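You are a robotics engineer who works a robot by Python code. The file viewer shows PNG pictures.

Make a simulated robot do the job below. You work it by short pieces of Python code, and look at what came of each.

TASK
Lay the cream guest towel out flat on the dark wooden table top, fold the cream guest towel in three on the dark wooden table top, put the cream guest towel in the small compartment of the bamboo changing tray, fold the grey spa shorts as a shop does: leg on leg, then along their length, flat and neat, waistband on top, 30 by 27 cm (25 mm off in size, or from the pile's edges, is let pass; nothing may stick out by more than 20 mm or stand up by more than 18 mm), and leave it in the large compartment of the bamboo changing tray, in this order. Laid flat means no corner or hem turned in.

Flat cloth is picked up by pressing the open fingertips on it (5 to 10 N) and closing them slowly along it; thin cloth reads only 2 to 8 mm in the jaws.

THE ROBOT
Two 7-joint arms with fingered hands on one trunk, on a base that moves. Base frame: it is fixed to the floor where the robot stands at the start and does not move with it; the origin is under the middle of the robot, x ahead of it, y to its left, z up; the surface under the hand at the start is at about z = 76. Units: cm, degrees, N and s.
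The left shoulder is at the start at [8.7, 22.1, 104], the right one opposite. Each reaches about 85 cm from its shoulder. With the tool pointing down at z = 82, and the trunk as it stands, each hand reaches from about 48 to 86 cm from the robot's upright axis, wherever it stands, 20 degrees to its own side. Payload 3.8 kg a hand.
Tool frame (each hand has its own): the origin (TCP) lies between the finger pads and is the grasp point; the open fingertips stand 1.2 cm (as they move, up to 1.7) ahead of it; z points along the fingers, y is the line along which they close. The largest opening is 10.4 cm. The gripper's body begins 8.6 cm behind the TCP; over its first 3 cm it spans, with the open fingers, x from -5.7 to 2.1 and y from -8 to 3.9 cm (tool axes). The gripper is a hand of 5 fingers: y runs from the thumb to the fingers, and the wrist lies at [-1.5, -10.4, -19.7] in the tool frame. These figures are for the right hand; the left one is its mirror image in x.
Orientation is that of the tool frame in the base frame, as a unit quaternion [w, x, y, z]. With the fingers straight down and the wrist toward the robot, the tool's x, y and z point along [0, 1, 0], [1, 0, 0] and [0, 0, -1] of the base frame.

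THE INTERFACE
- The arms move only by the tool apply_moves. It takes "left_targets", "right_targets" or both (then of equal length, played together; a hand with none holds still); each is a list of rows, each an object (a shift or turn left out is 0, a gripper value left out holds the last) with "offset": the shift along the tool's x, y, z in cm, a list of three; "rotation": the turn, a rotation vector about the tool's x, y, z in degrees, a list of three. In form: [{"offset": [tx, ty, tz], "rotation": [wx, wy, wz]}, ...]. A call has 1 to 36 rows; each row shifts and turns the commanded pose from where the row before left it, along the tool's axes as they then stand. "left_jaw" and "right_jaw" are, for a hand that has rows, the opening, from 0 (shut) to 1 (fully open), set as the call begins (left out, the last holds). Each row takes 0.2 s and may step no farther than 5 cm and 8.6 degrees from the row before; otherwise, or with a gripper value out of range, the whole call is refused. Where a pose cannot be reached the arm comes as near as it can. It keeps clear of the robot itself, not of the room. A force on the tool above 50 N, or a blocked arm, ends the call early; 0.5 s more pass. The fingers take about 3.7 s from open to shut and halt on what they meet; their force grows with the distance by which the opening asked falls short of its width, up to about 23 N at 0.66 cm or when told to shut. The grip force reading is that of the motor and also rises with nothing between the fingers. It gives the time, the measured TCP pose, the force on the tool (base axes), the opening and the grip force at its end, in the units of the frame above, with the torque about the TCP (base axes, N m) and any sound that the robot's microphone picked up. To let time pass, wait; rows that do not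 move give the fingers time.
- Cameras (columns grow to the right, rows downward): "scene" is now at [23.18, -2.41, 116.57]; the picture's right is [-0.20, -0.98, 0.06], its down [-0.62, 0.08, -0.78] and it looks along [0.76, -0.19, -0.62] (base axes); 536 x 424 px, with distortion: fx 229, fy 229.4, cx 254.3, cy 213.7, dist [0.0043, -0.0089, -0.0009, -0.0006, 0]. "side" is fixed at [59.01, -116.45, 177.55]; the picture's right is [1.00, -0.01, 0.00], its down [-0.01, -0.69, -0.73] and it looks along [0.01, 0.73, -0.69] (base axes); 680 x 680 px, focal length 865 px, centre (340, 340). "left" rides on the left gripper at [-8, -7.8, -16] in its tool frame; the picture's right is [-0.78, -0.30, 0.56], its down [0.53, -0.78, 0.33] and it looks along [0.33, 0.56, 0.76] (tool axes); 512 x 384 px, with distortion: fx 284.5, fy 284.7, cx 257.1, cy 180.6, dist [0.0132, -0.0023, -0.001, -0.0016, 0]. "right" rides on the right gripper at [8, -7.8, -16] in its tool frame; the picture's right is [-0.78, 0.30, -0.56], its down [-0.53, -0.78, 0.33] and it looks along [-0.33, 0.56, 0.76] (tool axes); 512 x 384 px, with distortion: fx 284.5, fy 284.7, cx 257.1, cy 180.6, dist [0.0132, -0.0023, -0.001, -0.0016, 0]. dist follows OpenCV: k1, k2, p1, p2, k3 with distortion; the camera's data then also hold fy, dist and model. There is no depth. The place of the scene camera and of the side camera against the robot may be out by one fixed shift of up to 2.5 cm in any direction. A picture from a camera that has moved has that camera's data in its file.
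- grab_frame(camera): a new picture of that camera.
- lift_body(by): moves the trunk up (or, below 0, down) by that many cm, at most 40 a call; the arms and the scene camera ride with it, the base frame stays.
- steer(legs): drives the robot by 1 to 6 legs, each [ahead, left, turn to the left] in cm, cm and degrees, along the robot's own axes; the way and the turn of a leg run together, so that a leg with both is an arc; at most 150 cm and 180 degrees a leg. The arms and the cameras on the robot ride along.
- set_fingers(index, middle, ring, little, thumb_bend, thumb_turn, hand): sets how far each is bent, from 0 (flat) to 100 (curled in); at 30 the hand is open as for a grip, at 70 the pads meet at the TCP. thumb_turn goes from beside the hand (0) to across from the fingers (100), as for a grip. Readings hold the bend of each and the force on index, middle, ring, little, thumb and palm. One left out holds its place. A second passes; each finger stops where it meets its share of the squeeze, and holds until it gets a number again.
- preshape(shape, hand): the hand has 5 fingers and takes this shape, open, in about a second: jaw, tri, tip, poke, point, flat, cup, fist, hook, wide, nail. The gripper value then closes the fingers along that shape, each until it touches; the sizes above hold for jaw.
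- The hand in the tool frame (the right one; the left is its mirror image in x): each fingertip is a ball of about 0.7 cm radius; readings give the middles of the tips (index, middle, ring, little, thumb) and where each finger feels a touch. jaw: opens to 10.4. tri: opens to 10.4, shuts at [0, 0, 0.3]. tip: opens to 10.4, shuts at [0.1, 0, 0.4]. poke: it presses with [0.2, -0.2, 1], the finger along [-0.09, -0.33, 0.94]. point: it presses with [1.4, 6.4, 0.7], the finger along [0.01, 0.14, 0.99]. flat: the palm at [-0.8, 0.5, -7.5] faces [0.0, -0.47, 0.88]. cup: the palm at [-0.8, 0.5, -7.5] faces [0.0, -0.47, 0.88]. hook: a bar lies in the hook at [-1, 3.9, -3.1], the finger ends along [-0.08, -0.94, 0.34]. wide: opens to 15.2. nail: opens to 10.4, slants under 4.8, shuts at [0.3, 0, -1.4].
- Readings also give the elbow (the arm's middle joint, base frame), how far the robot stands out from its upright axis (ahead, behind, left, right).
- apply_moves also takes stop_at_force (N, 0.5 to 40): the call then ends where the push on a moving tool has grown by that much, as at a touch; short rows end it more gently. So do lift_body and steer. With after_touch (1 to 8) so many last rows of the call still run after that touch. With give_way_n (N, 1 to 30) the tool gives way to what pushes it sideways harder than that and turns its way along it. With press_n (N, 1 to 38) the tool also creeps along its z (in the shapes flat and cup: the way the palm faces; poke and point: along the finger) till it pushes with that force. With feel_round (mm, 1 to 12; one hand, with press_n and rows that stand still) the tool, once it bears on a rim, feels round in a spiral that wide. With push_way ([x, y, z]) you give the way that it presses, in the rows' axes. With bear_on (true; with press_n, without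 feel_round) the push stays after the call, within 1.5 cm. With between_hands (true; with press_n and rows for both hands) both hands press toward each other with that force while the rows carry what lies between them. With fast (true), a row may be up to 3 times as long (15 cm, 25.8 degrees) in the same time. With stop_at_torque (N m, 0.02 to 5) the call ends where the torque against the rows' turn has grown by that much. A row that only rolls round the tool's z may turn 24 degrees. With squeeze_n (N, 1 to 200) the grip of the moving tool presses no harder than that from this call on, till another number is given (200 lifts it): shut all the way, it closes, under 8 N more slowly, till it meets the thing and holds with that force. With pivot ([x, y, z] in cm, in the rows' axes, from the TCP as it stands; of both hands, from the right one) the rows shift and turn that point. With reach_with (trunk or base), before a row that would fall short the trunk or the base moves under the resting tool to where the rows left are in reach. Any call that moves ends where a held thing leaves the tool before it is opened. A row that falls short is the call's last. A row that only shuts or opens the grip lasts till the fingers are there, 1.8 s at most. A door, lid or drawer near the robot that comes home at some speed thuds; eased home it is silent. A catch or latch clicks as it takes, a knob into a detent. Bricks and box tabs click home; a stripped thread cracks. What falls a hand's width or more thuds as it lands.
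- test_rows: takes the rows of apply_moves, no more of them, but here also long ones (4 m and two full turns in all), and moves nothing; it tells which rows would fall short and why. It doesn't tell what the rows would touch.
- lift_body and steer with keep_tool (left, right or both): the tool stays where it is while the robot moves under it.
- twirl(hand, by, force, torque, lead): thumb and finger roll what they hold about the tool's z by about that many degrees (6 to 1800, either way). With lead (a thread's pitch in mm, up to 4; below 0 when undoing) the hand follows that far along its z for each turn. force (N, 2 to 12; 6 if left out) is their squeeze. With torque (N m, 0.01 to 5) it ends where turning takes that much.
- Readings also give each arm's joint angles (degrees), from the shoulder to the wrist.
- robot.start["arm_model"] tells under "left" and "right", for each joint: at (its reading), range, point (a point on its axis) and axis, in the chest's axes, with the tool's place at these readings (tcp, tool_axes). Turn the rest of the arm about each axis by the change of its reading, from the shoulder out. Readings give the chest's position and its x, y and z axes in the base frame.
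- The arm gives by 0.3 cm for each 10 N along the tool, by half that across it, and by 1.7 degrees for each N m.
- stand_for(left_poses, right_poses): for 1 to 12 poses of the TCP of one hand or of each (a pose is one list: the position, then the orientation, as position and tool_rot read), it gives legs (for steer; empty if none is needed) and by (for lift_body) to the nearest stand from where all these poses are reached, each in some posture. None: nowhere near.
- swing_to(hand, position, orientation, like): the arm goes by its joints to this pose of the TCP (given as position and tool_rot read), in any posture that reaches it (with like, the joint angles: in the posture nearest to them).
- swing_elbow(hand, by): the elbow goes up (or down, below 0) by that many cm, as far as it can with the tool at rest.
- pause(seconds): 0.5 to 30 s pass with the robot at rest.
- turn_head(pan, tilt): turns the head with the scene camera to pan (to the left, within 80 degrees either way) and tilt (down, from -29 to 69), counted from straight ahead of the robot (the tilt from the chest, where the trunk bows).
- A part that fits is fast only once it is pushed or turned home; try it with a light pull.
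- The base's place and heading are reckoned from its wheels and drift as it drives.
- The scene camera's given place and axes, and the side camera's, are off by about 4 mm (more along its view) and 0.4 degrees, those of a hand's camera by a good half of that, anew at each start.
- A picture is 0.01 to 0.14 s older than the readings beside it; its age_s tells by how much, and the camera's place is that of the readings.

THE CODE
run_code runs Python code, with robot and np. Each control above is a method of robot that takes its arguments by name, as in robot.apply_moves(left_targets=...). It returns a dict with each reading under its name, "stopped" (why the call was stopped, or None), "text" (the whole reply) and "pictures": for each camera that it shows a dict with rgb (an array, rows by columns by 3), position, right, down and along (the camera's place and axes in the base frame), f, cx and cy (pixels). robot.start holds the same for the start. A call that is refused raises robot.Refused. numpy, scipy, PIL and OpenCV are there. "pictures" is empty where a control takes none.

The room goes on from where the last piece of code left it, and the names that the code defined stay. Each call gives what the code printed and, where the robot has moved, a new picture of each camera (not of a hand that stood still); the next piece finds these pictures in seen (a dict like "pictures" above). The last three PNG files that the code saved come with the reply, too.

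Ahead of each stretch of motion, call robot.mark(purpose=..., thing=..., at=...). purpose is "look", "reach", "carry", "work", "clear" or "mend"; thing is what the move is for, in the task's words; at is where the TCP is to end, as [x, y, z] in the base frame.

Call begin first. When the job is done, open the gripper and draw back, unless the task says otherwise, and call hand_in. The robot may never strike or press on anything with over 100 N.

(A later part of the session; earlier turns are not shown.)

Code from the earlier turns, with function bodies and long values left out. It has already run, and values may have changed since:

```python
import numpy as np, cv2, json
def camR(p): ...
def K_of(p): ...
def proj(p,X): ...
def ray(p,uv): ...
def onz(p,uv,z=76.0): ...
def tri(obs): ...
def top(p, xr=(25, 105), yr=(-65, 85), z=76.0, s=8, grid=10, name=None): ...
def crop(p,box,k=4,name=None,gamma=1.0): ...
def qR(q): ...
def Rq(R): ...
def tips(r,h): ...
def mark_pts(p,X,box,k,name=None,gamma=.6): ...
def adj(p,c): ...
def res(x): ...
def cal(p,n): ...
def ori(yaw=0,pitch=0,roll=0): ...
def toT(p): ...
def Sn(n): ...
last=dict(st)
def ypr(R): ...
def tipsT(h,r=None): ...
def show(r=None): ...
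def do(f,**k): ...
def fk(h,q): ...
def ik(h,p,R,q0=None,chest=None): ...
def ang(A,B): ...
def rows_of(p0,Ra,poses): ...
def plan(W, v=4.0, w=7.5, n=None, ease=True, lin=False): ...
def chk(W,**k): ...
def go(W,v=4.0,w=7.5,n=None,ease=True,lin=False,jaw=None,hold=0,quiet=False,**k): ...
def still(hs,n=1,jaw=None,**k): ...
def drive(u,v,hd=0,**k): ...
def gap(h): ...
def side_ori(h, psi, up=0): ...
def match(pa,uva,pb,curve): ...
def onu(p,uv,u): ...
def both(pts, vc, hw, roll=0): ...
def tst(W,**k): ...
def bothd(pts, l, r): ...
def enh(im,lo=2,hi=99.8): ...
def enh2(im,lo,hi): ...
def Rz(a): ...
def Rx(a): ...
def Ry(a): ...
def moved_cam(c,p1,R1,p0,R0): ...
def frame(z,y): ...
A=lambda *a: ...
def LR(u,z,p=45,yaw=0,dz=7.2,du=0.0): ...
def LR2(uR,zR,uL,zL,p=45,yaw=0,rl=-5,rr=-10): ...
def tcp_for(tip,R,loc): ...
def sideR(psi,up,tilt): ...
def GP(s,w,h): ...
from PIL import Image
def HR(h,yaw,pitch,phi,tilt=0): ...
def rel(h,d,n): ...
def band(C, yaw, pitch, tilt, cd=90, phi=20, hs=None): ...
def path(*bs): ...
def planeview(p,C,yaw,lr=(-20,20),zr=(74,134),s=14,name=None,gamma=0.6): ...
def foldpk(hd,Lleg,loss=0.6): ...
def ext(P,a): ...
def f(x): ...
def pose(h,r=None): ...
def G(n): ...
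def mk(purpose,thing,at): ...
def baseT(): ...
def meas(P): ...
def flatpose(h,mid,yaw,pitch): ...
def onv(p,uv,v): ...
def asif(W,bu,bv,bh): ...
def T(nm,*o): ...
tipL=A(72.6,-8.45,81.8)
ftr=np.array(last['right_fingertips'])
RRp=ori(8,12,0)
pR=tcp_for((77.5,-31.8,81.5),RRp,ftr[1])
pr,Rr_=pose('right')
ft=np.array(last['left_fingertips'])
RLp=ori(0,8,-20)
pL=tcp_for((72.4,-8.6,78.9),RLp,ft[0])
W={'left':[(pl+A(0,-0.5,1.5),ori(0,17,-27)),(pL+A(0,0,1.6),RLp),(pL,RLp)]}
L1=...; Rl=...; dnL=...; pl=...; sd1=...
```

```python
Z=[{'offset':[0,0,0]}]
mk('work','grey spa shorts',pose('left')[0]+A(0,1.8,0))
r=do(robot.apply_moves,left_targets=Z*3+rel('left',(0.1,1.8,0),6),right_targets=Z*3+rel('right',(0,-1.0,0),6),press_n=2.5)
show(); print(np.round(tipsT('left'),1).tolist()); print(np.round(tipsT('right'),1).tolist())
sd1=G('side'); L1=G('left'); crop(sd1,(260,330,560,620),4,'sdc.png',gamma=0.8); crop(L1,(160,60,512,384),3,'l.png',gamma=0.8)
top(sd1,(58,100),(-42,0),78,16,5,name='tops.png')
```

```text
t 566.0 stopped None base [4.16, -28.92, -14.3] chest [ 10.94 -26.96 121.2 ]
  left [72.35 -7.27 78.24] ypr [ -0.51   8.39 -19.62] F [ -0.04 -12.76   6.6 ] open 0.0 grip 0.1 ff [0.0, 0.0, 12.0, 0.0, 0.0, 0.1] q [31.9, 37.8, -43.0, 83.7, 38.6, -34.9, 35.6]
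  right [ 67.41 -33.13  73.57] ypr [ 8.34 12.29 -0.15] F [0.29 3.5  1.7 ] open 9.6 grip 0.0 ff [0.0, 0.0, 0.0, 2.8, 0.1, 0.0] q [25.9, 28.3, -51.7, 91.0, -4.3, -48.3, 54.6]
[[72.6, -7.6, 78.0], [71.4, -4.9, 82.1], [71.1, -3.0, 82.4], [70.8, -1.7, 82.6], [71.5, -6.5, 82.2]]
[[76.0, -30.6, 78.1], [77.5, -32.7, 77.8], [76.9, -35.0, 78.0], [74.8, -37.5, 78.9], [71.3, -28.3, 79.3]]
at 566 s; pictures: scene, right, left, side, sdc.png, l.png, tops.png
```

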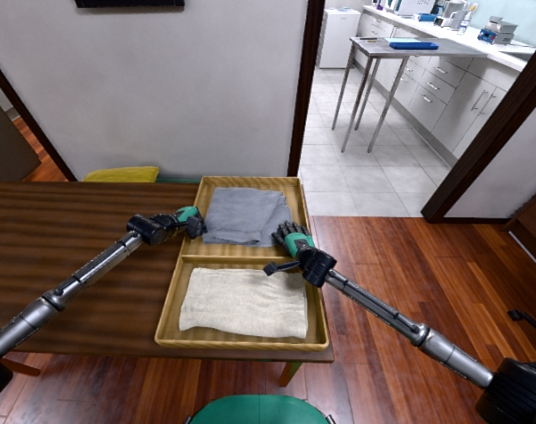

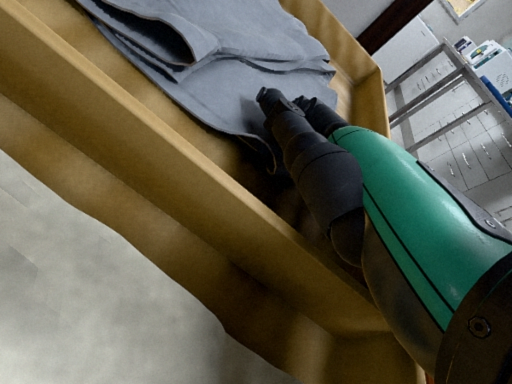

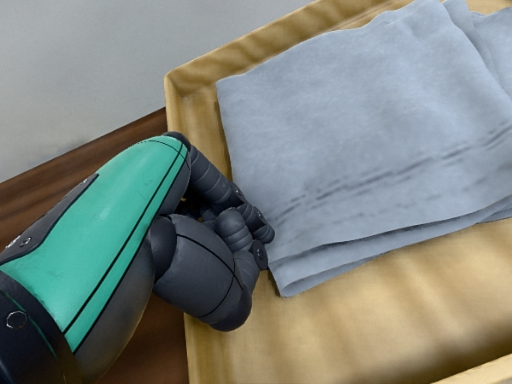

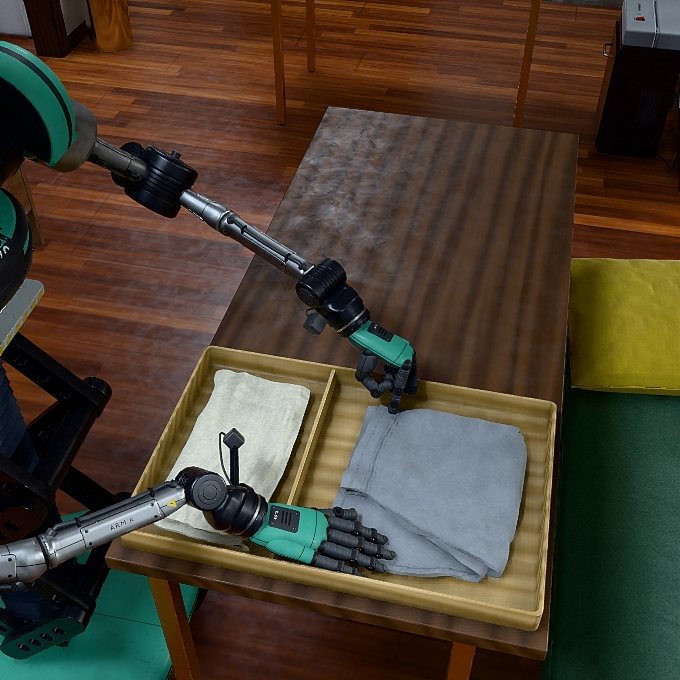

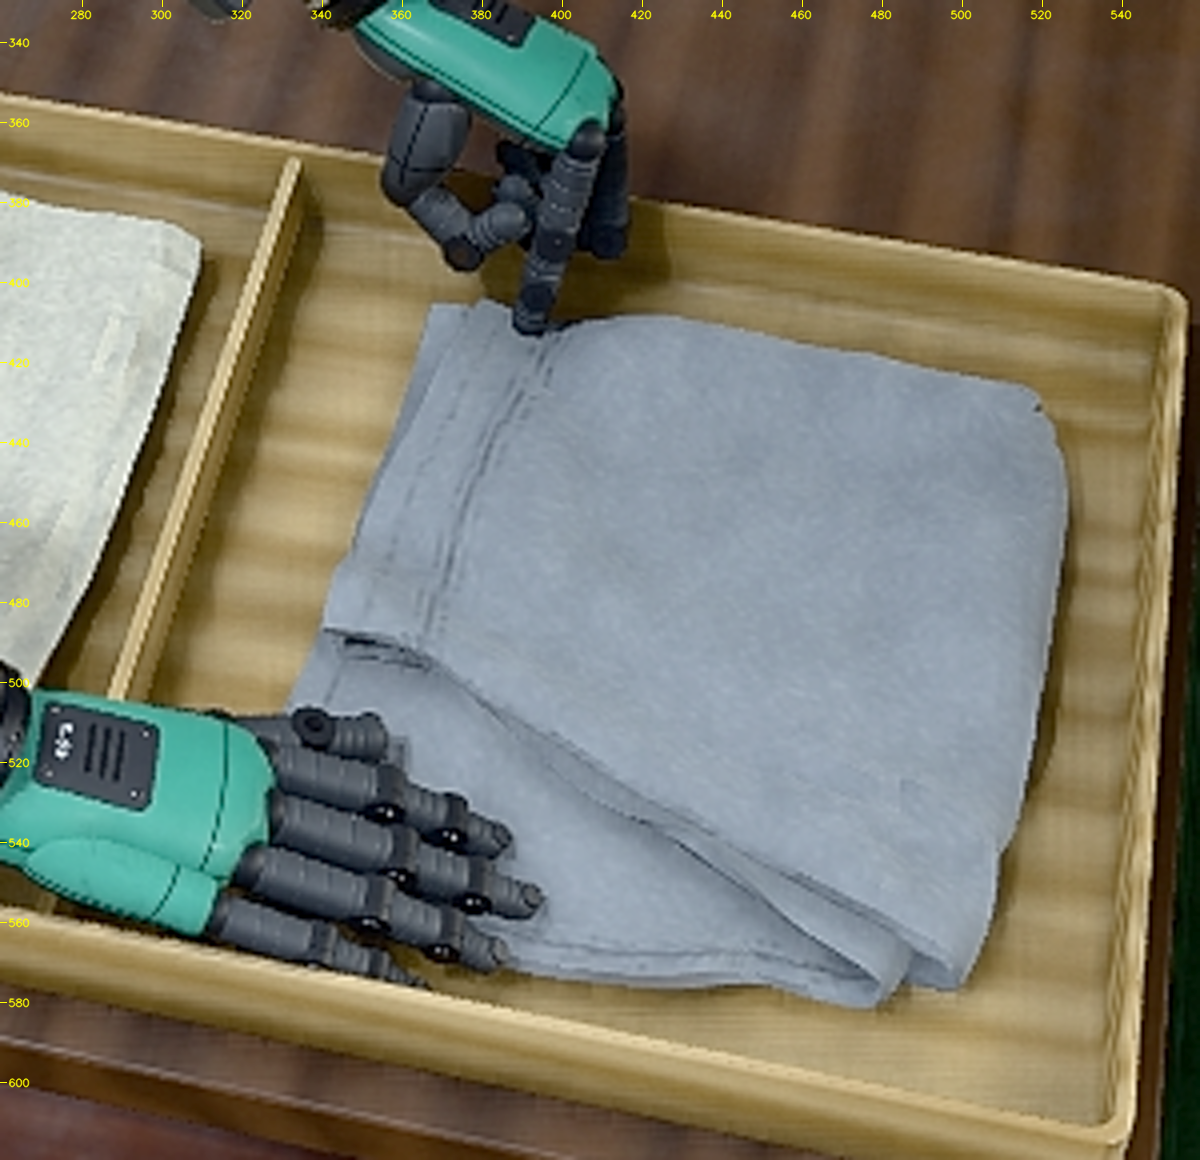

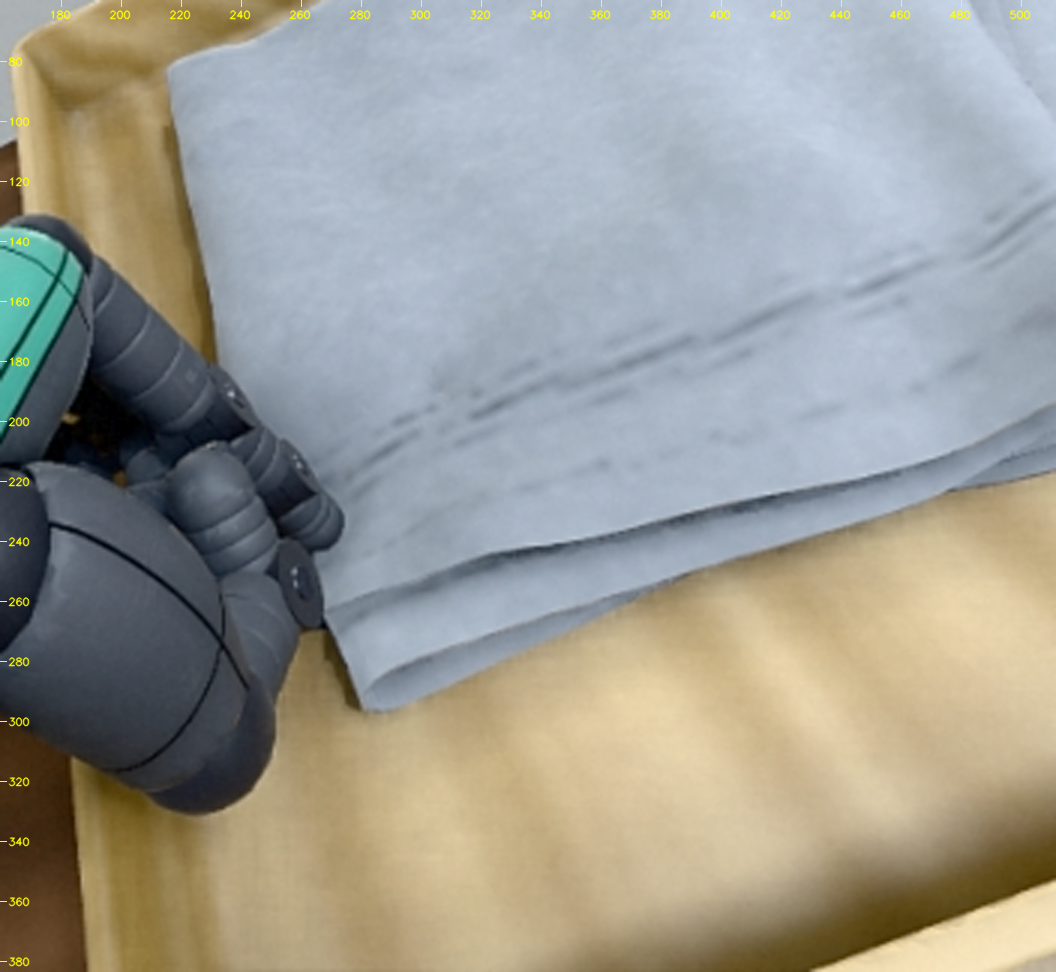

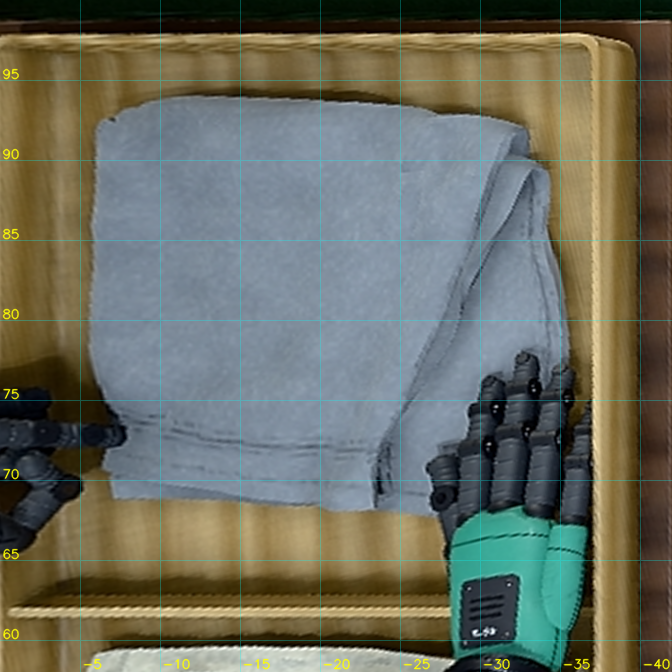

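```python
mk('clear','grey spa shorts',(63,0,93))
r=do(robot.apply_moves,left_targets=rel('left',(0,-0.8,0.1),1)+rel('left',(0,-0.3,1.0),1)+rel('left',(0,0,2.0),1),right_targets=rel('right',(0,0.2,0.1),1)+rel('right',(0,0.2,1.0),1)+rel('right',(0,0.2,2.0),1))
print(last['left_ft_force'],last['right_ft_force'])
ftr=np.array(last['right_fingertips']); RRp=ori(4,4,0)
pR=tcp_for((70.6,-22.3,83),RRp,ftr[1]); print(np.round(pR+ftr@RRp.T,1).tolist(),'palm',pR+RRp@A(-.8,.5,-7.5),'cam',pR+RRp@A(8,-7.8,-16))
pl,Rl=pose('left'); pr,Rr_=pose('right')
W={'left':[(pl+A(-1,0.5,3.5),Rl),(A(63,0,93),HR('left',1,30,12))],'right':[((pr+pR)/2+A(0,-1,1.5),ori(6,8,0)),(pR,RRp)]}
if tst(W,v=3):
    go(W,v=3)
    sd1=G('side'); L=G('left'); Rr=G('right'); crop(sd1,(260,330,560,620),4,'sdc.png',gamma=0.8); crop(Rr,(0,0,400,300),3,'r.png',gamma=0.7)
    Image.fromarray(np.hstack([top(L,(58,100),(-42,0),78,16,5),top(sd1,(58,100),(-42,0),78,16,5)])).save('tops.png')
```

```text
[-0.3, -0.9, 0.6] [0.3, -0.5, -0.3]
[[69.3, -20.1, 83.4], [70.6, -22.3, 83.0], [69.9, -24.5, 83.4], [67.7, -26.9, 84.5], [65.1, -17.4, 85.4]] palm [ 60.09 -22.74  87.84] cam [ 50.63 -14.58  95.74]
9 every row is in reach
left 
t 569.5 stopped None base [4.16, -28.91, -14.2] chest [ 11.05 -26.8  121.15]
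  left [62.95 -0.03 92.95] ypr [  0.74  30.18 -12.1 ] F [ 0.48 -2.15  0.5 ] open 0.0 grip 0.0 ff [0.0, 0.1, 0.1, 0.0, 0.0, 0.0] q [-6.7, 62.4, -11.6, 127.1, 5.1, -33.3, 65.9]
  right [ 60.03 -21.91  80.36] ypr [3.97 4.15 0.  ] F [ 0.12 -0.07 -0.1 ] open 9.6 grip 0.1 ff [0.0, 0.1, 0.0, 0.0, 0.0, 0.0] q [27.8, 14.8, -56.2, 102.1, -6.2, -78.6, 56.3]
  err {'left': [-0.05, -0.03, -0.05], 'right': [-0.03, 0.03, 0.04]}
at 569 s; pictures: scene, right, left, side, sdc.png, r.png, tops.png
```

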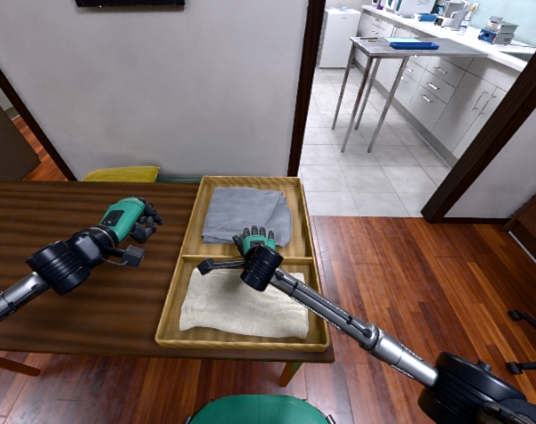

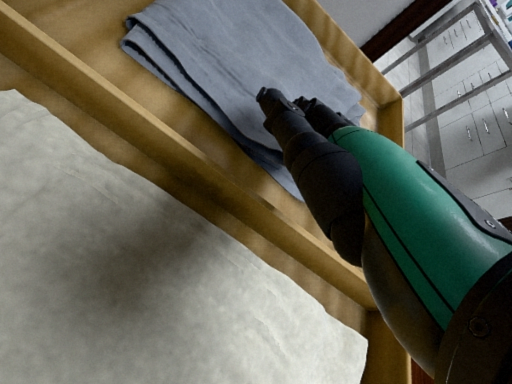

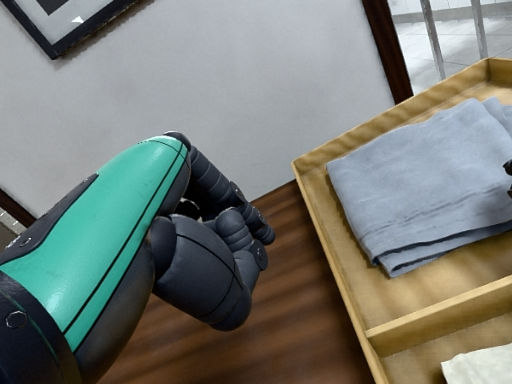

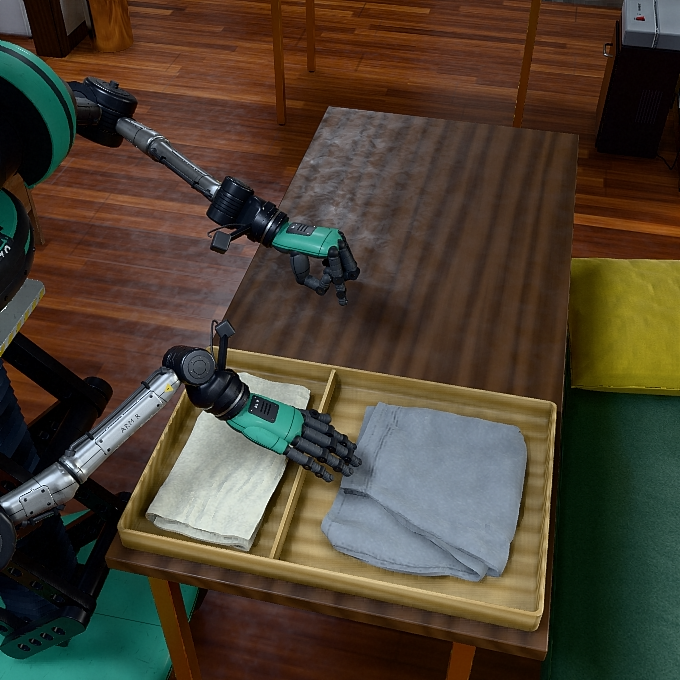

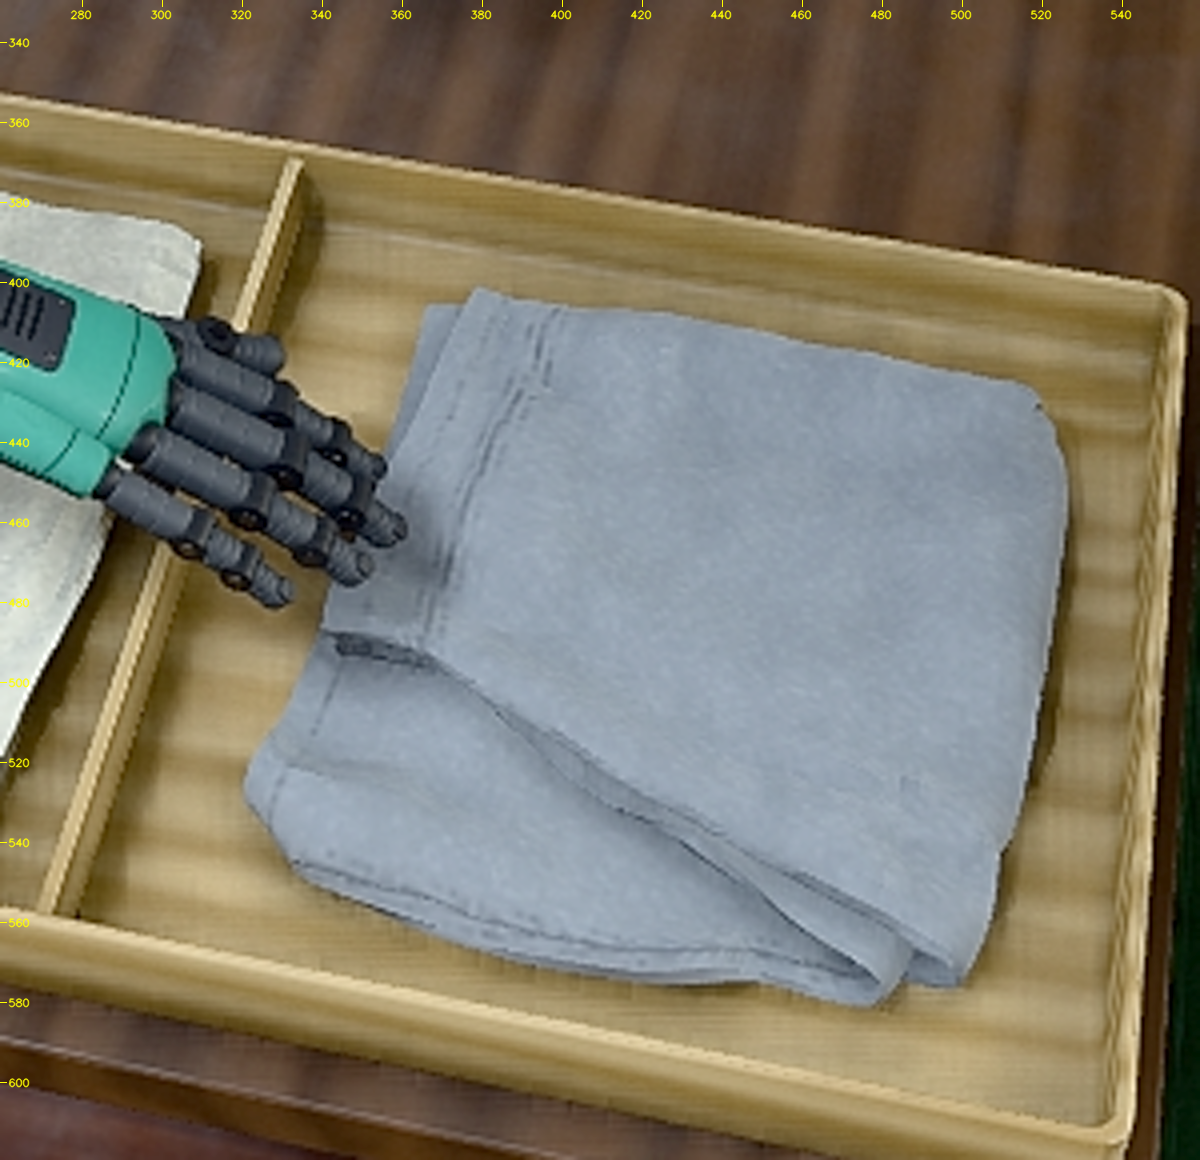

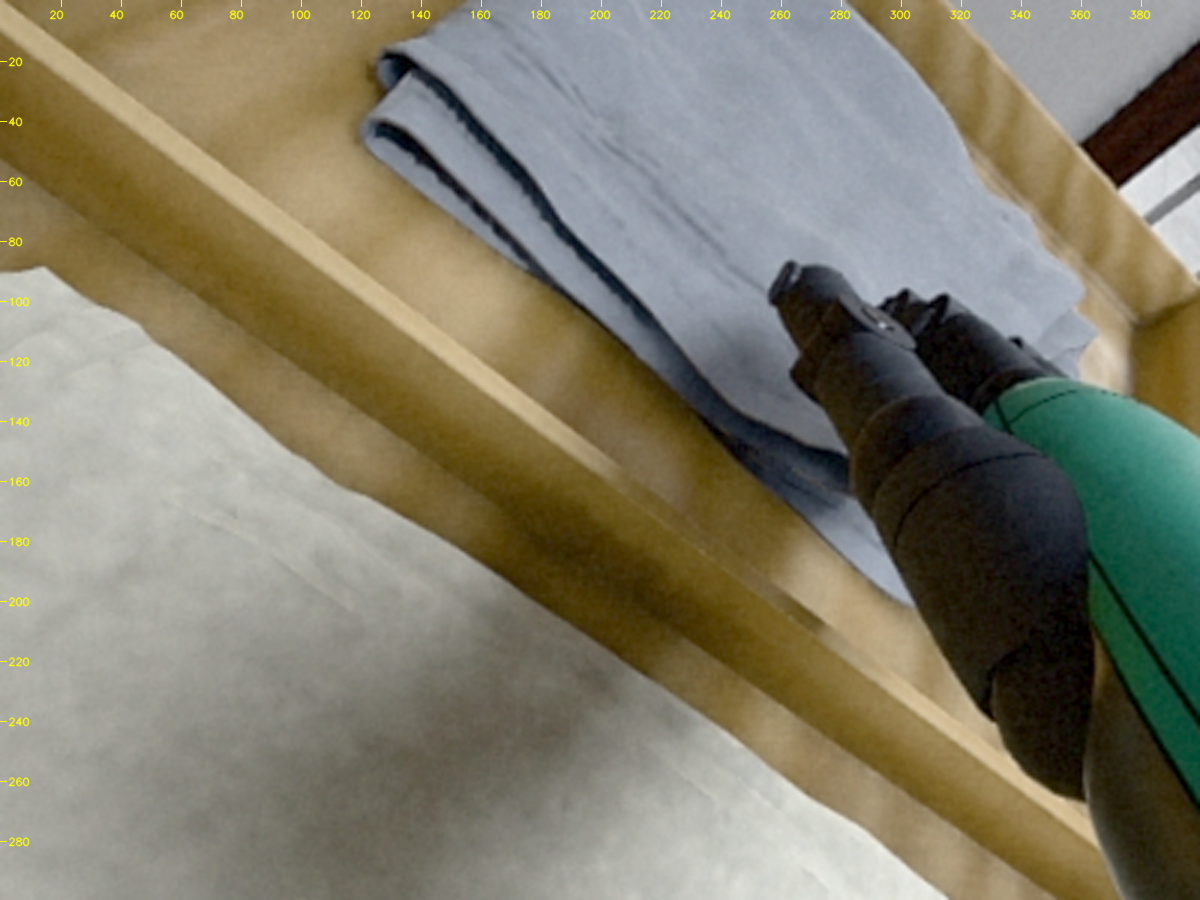

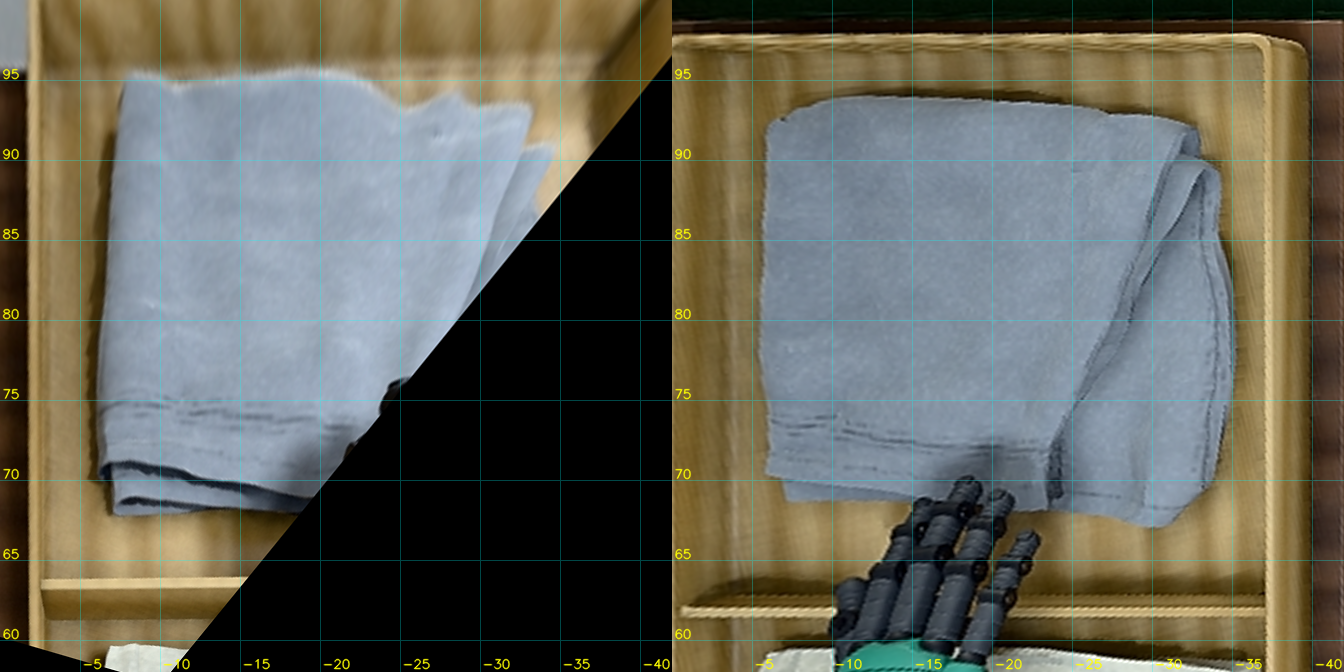

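```python
RLp=ori(-8,20,-6); RRp=ori(8,20,6)
tl=A(-0.6,0.7,0.4); tr=A(0.6,0.7,0.4)
TL=A(72.2,-7.7,82.5); TR=A(73.5,-30.0,82.5)
mk('mend','grey spa shorts',TL)
do(robot.set_fingers,index=67,middle=0,ring=0,little=0,thumb_bend=last['right_bend'][4],thumb_turn=last['right_bend'][5],hand='left')
print(last['left_bend'],last['left_fingertips'])
pr,Rr_=pose('right')
W={'left':[(tcp_for(TL,RLp,tl)+A(-3,2.5,4),RLp),(tcp_for(TL,RLp,tl),RLp)],'right':[(A(67,-26,84.5),ori(6,13,3)),(tcp_for(TR,RRp,tr),RRp)]}
if tst(W,v=3):
    go(W,v=3,quiet=True)
    do(robot.set_fingers,index=67,hand='right'); still(['left','right'],n=2); show()
    print(np.round(tipsT('left'),1).tolist()); print(np.round(tipsT('right'),1).tolist())
    sd1=G('side'); L1=G('left'); R1=G('right'); crop(sd1,(260,300,560,620),4,'sdc.png',gamma=0.8)
    ims=[]
    for p,h,X in[(L1,'left',A(72.2,-7.7,78.8)),(R1,'right',A(73.5,-30,77.9))]:
        im=crop(p,(100,80,420,384),3,gamma=0.8)
        for X,c in[(tipsT(h)[0],(255,0,0)),(X,(0,255,0))]:
            u=proj(p,X)[0]; cv2.circle(im,(int((u[0]-100+.5)*3),int((u[1]-80+.5)*3)),4,c,-1)
        ims.append(im)
    Image.fromarray(np.hstack(ims)).save('l.png')
```

```text
[55.0, 77.0, 81.0, 83.0, 52.0, 79.0] [[-0.72, 1.97, 0.82], [1.03, 0.86, -2.18], [2.67, 0.08, -3.11], [3.88, -0.28, -4.12], [-3.47, -2.02, -0.8]]
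8 every row is in reach
left 
t 575.1 stopped None base [4.16, -28.91, -14.2] chest [ 11.03 -26.81 121.21]
  left [71.57 -6.93 82.53] ypr [-8.02 20.13 -5.99] F [ 0.01 -1.55  0.4 ] open 12.64 grip 0.1 ff [0.0, 0.1, 0.0, 0.1, 0.0, 0.1] q [26.7, 41.6, -41.0, 97.4, 16.4, -36.0, 41.7]
  right [ 72.87 -30.78  82.58] ypr [ 8.05 19.98  5.81] F [ 0.09 -0.7   0.  ] open 5.25 grip 0.0 ff [0.1, 0.1, 0.0, 0.0, 0.0, 0.0] q [31.2, 27.0, -46.8, 93.8, 1.1, -46.6, 51.0]
[[73.7, -8.0, 82.6], [80.6, -7.0, 87.3], [79.8, -4.7, 87.0], [78.0, -2.2, 87.6], [64.6, -16.0, 90.1]]
[[75.8, -29.6, 83.2], [82.2, -30.8, 87.9], [81.8, -33.0, 87.9], [79.7, -35.7, 88.0], [76.0, -26.6, 89.3]]
at 575 s; pictures: scene, right, left, side, sdc.png, l.png
```

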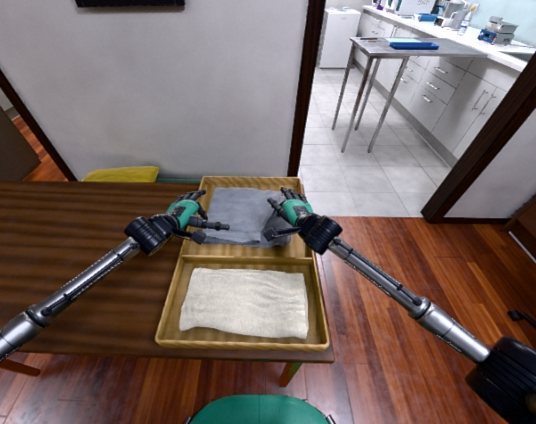

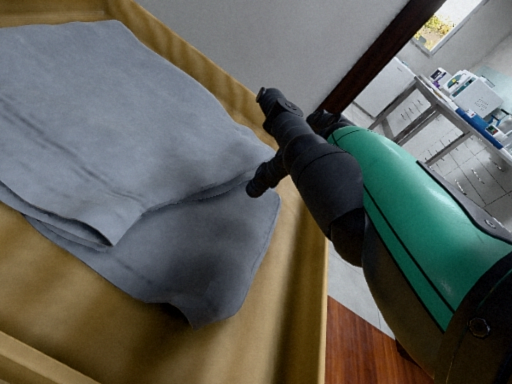

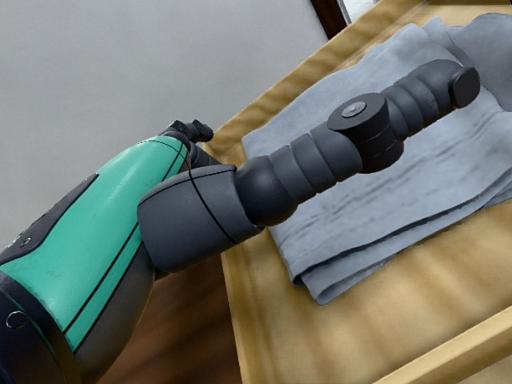

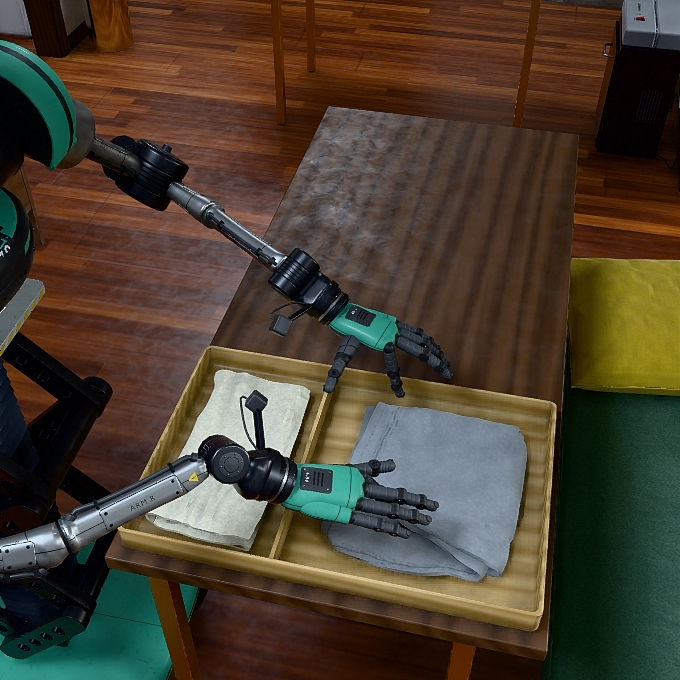

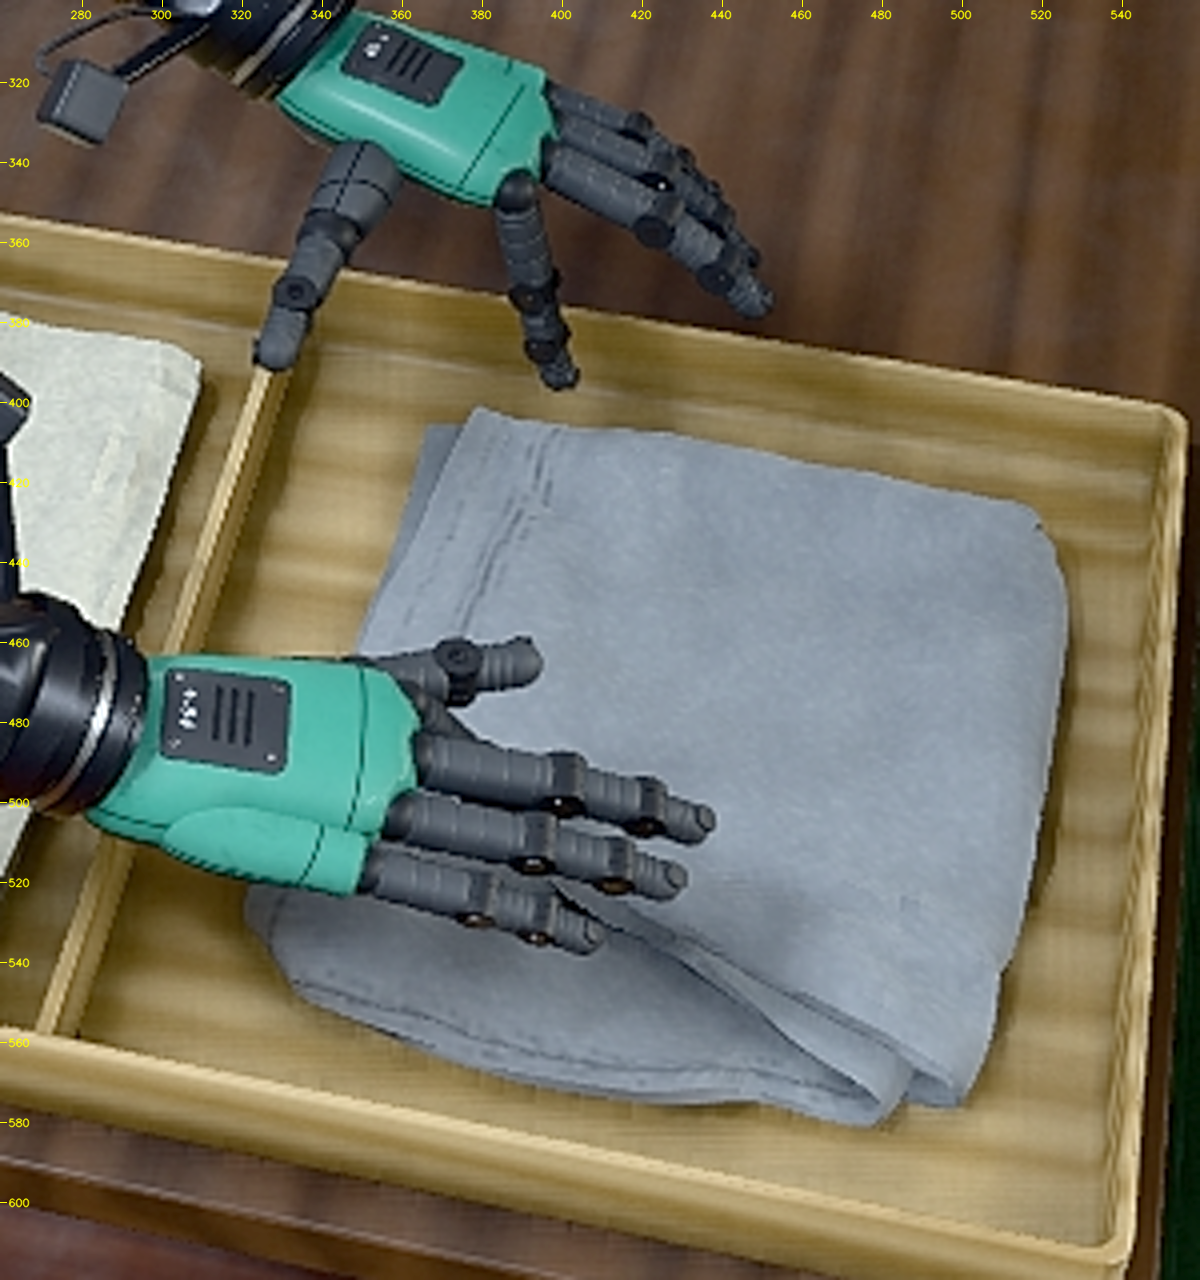

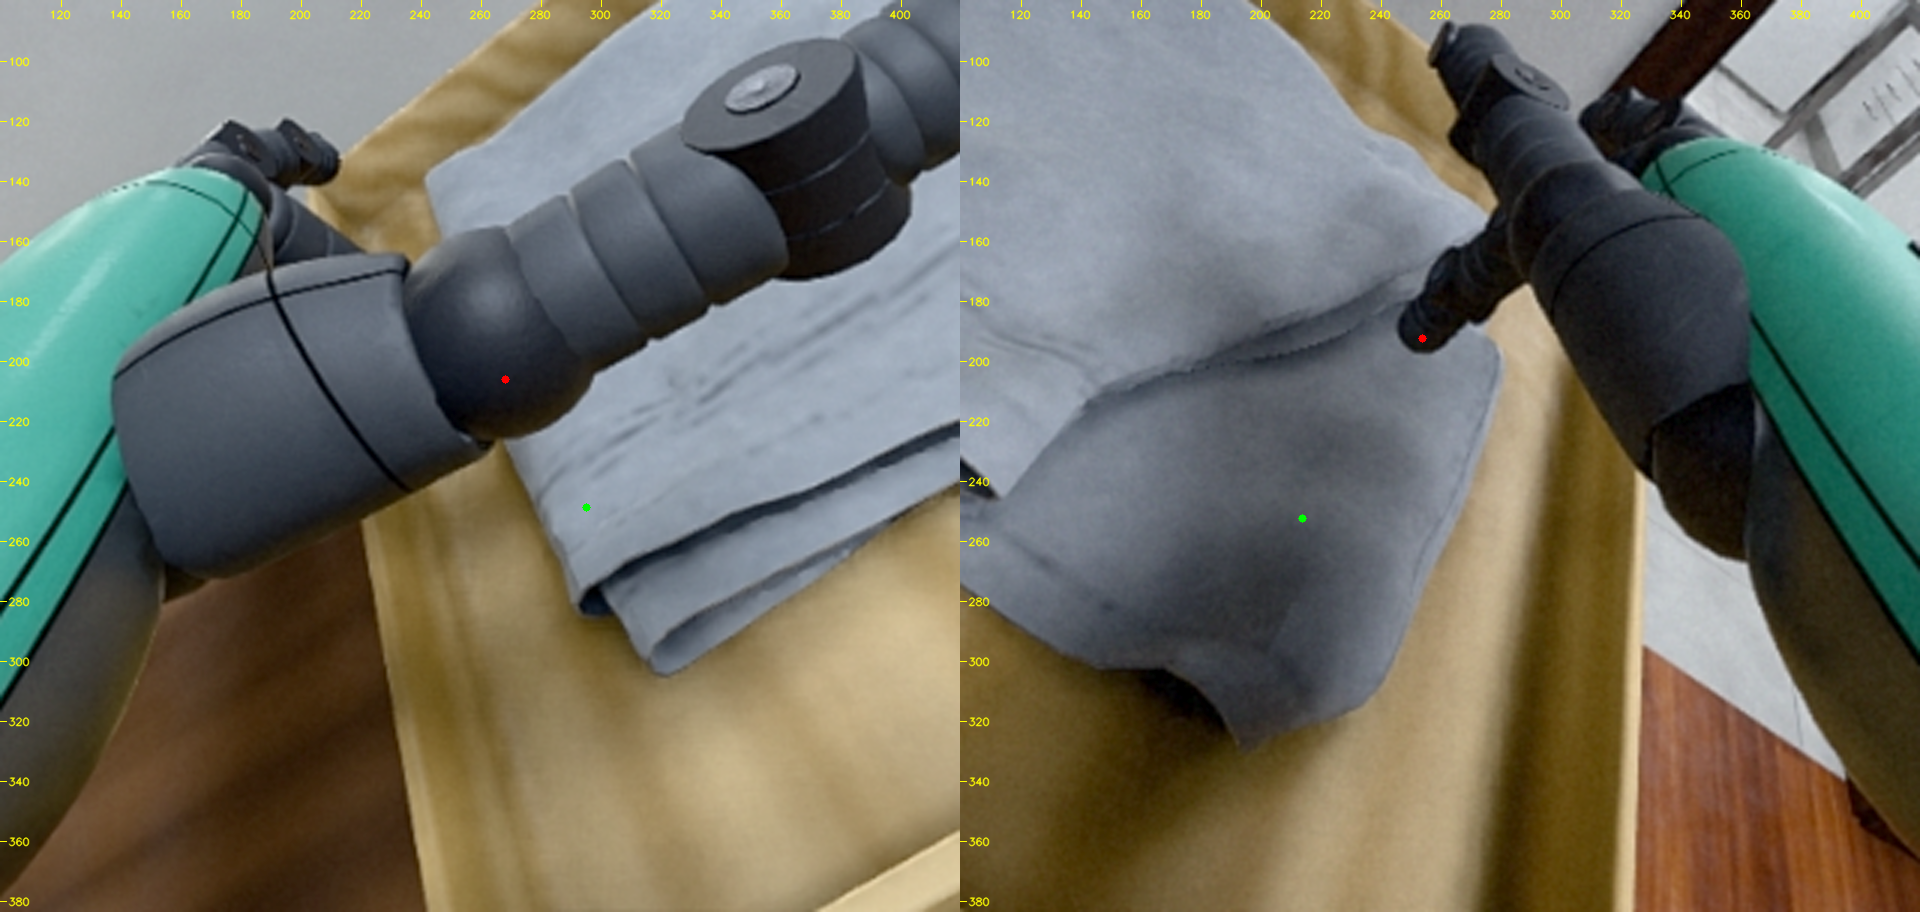

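```python
pl,Rl=pose('left'); pr,Rr_=pose('right')
dl=A(72.2,-7.7,78.4)-tipsT('left')[0]; dr=A(74.2,-30.2,78.3)-tipsT('right')[0]
mk('mend','grey spa shorts',pl+dl+A(0,2.2,-0.4))
go({'left':[(pl+dl*A(1,1,0.55),Rl),(pl+dl,Rl)],'right':[(pr+dr*A(1,1,0.55),Rr_),(pr+dr,Rr_)]},v=1.2,quiet=True)
PW=[0,-0.34,0.94]
still(['left','right'],n=7,press_n=4,push_way=PW); show(); print(np.round(tipsT('left')[0],1),np.round(tipsT('right')[0],1))
if last['stopped'] is None and max(last['left_finger forces'][1:]+last['right_finger forces'][1:])<0.6:
    do(robot.apply_moves,left_targets=rel('left',(0.1,2.2,0),8),right_targets=rel('right',(0,-1.4,0),8),press_n=4,push_way=PW)
    show(); print(np.round(tipsT('left')[0],1),np.round(tipsT('right')[0],1))
sd1=G('side'); crop(sd1,(260,300,560,620),4,'sdc.png',gamma=0.8)
L1=G('left'); R1=G('right')
Image.fromarray(np.hstack([crop(p,(100,80,420,384),3,gamma=0.8) for p in(L1,R1)])).save('l.png')
```

```text
t 578.8 stopped None base [4.16, -28.91, -14.2] chest [ 10.92 -26.8  121.18]
  left [70.14 -6.66 77.78] ypr [-7.98 20.32 -6.12] F [-0.53 -1.49  3.  ] open 12.7 grip 0.1 ff [0.0, 0.0, 0.0, 0.0, 0.0, 0.0] q [21.6, 39.2, -40.2, 93.2, 10.6, -30.0, 43.2]
  right [ 71.26 -31.3   77.77] ypr [ 8.05 19.98  5.81] F [ 0.23 -0.46  3.1 ] open 6.18 grip 0.0 ff [0.1, 0.0, 0.0, 0.0, 0.1, 0.0] q [26.9, 26.8, -47.7, 90.2, -5.2, -40.6, 55.3]
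[72.4 -7.8 77.8] [ 72.2 -30.5  77.8]
t 580.8 stopped None base [4.16, -28.91, -14.2] chest [ 10.91 -26.79 121.18]
  left [70.22 -4.53 77.42] ypr [-8.15 20.32 -6.09] F [-0.15 -2.11  3.3 ] open 12.73 grip 0.2 ff [0.1, 0.0, 0.0, 0.1, 0.0, 0.1] q [21.9, 41.8, -40.5, 91.9, 13.7, -27.1, 42.1]
  right [ 71.25 -32.53  77.71] ypr [ 8.03 20.06  5.9 ] F [0.84 1.47 3.6 ] open 6.12 grip 0.1 ff [0.1, 0.0, 0.1, 0.1, 0.0, 0.0] q [26.3, 28.6, -47.1, 90.8, -4.0, -39.3, 55.0]
[72.6 -5.7 77.5] [ 72.4 -31.8  77.8]
at 581 s; pictures: scene, right, left, side, sdc.png, l.png
```

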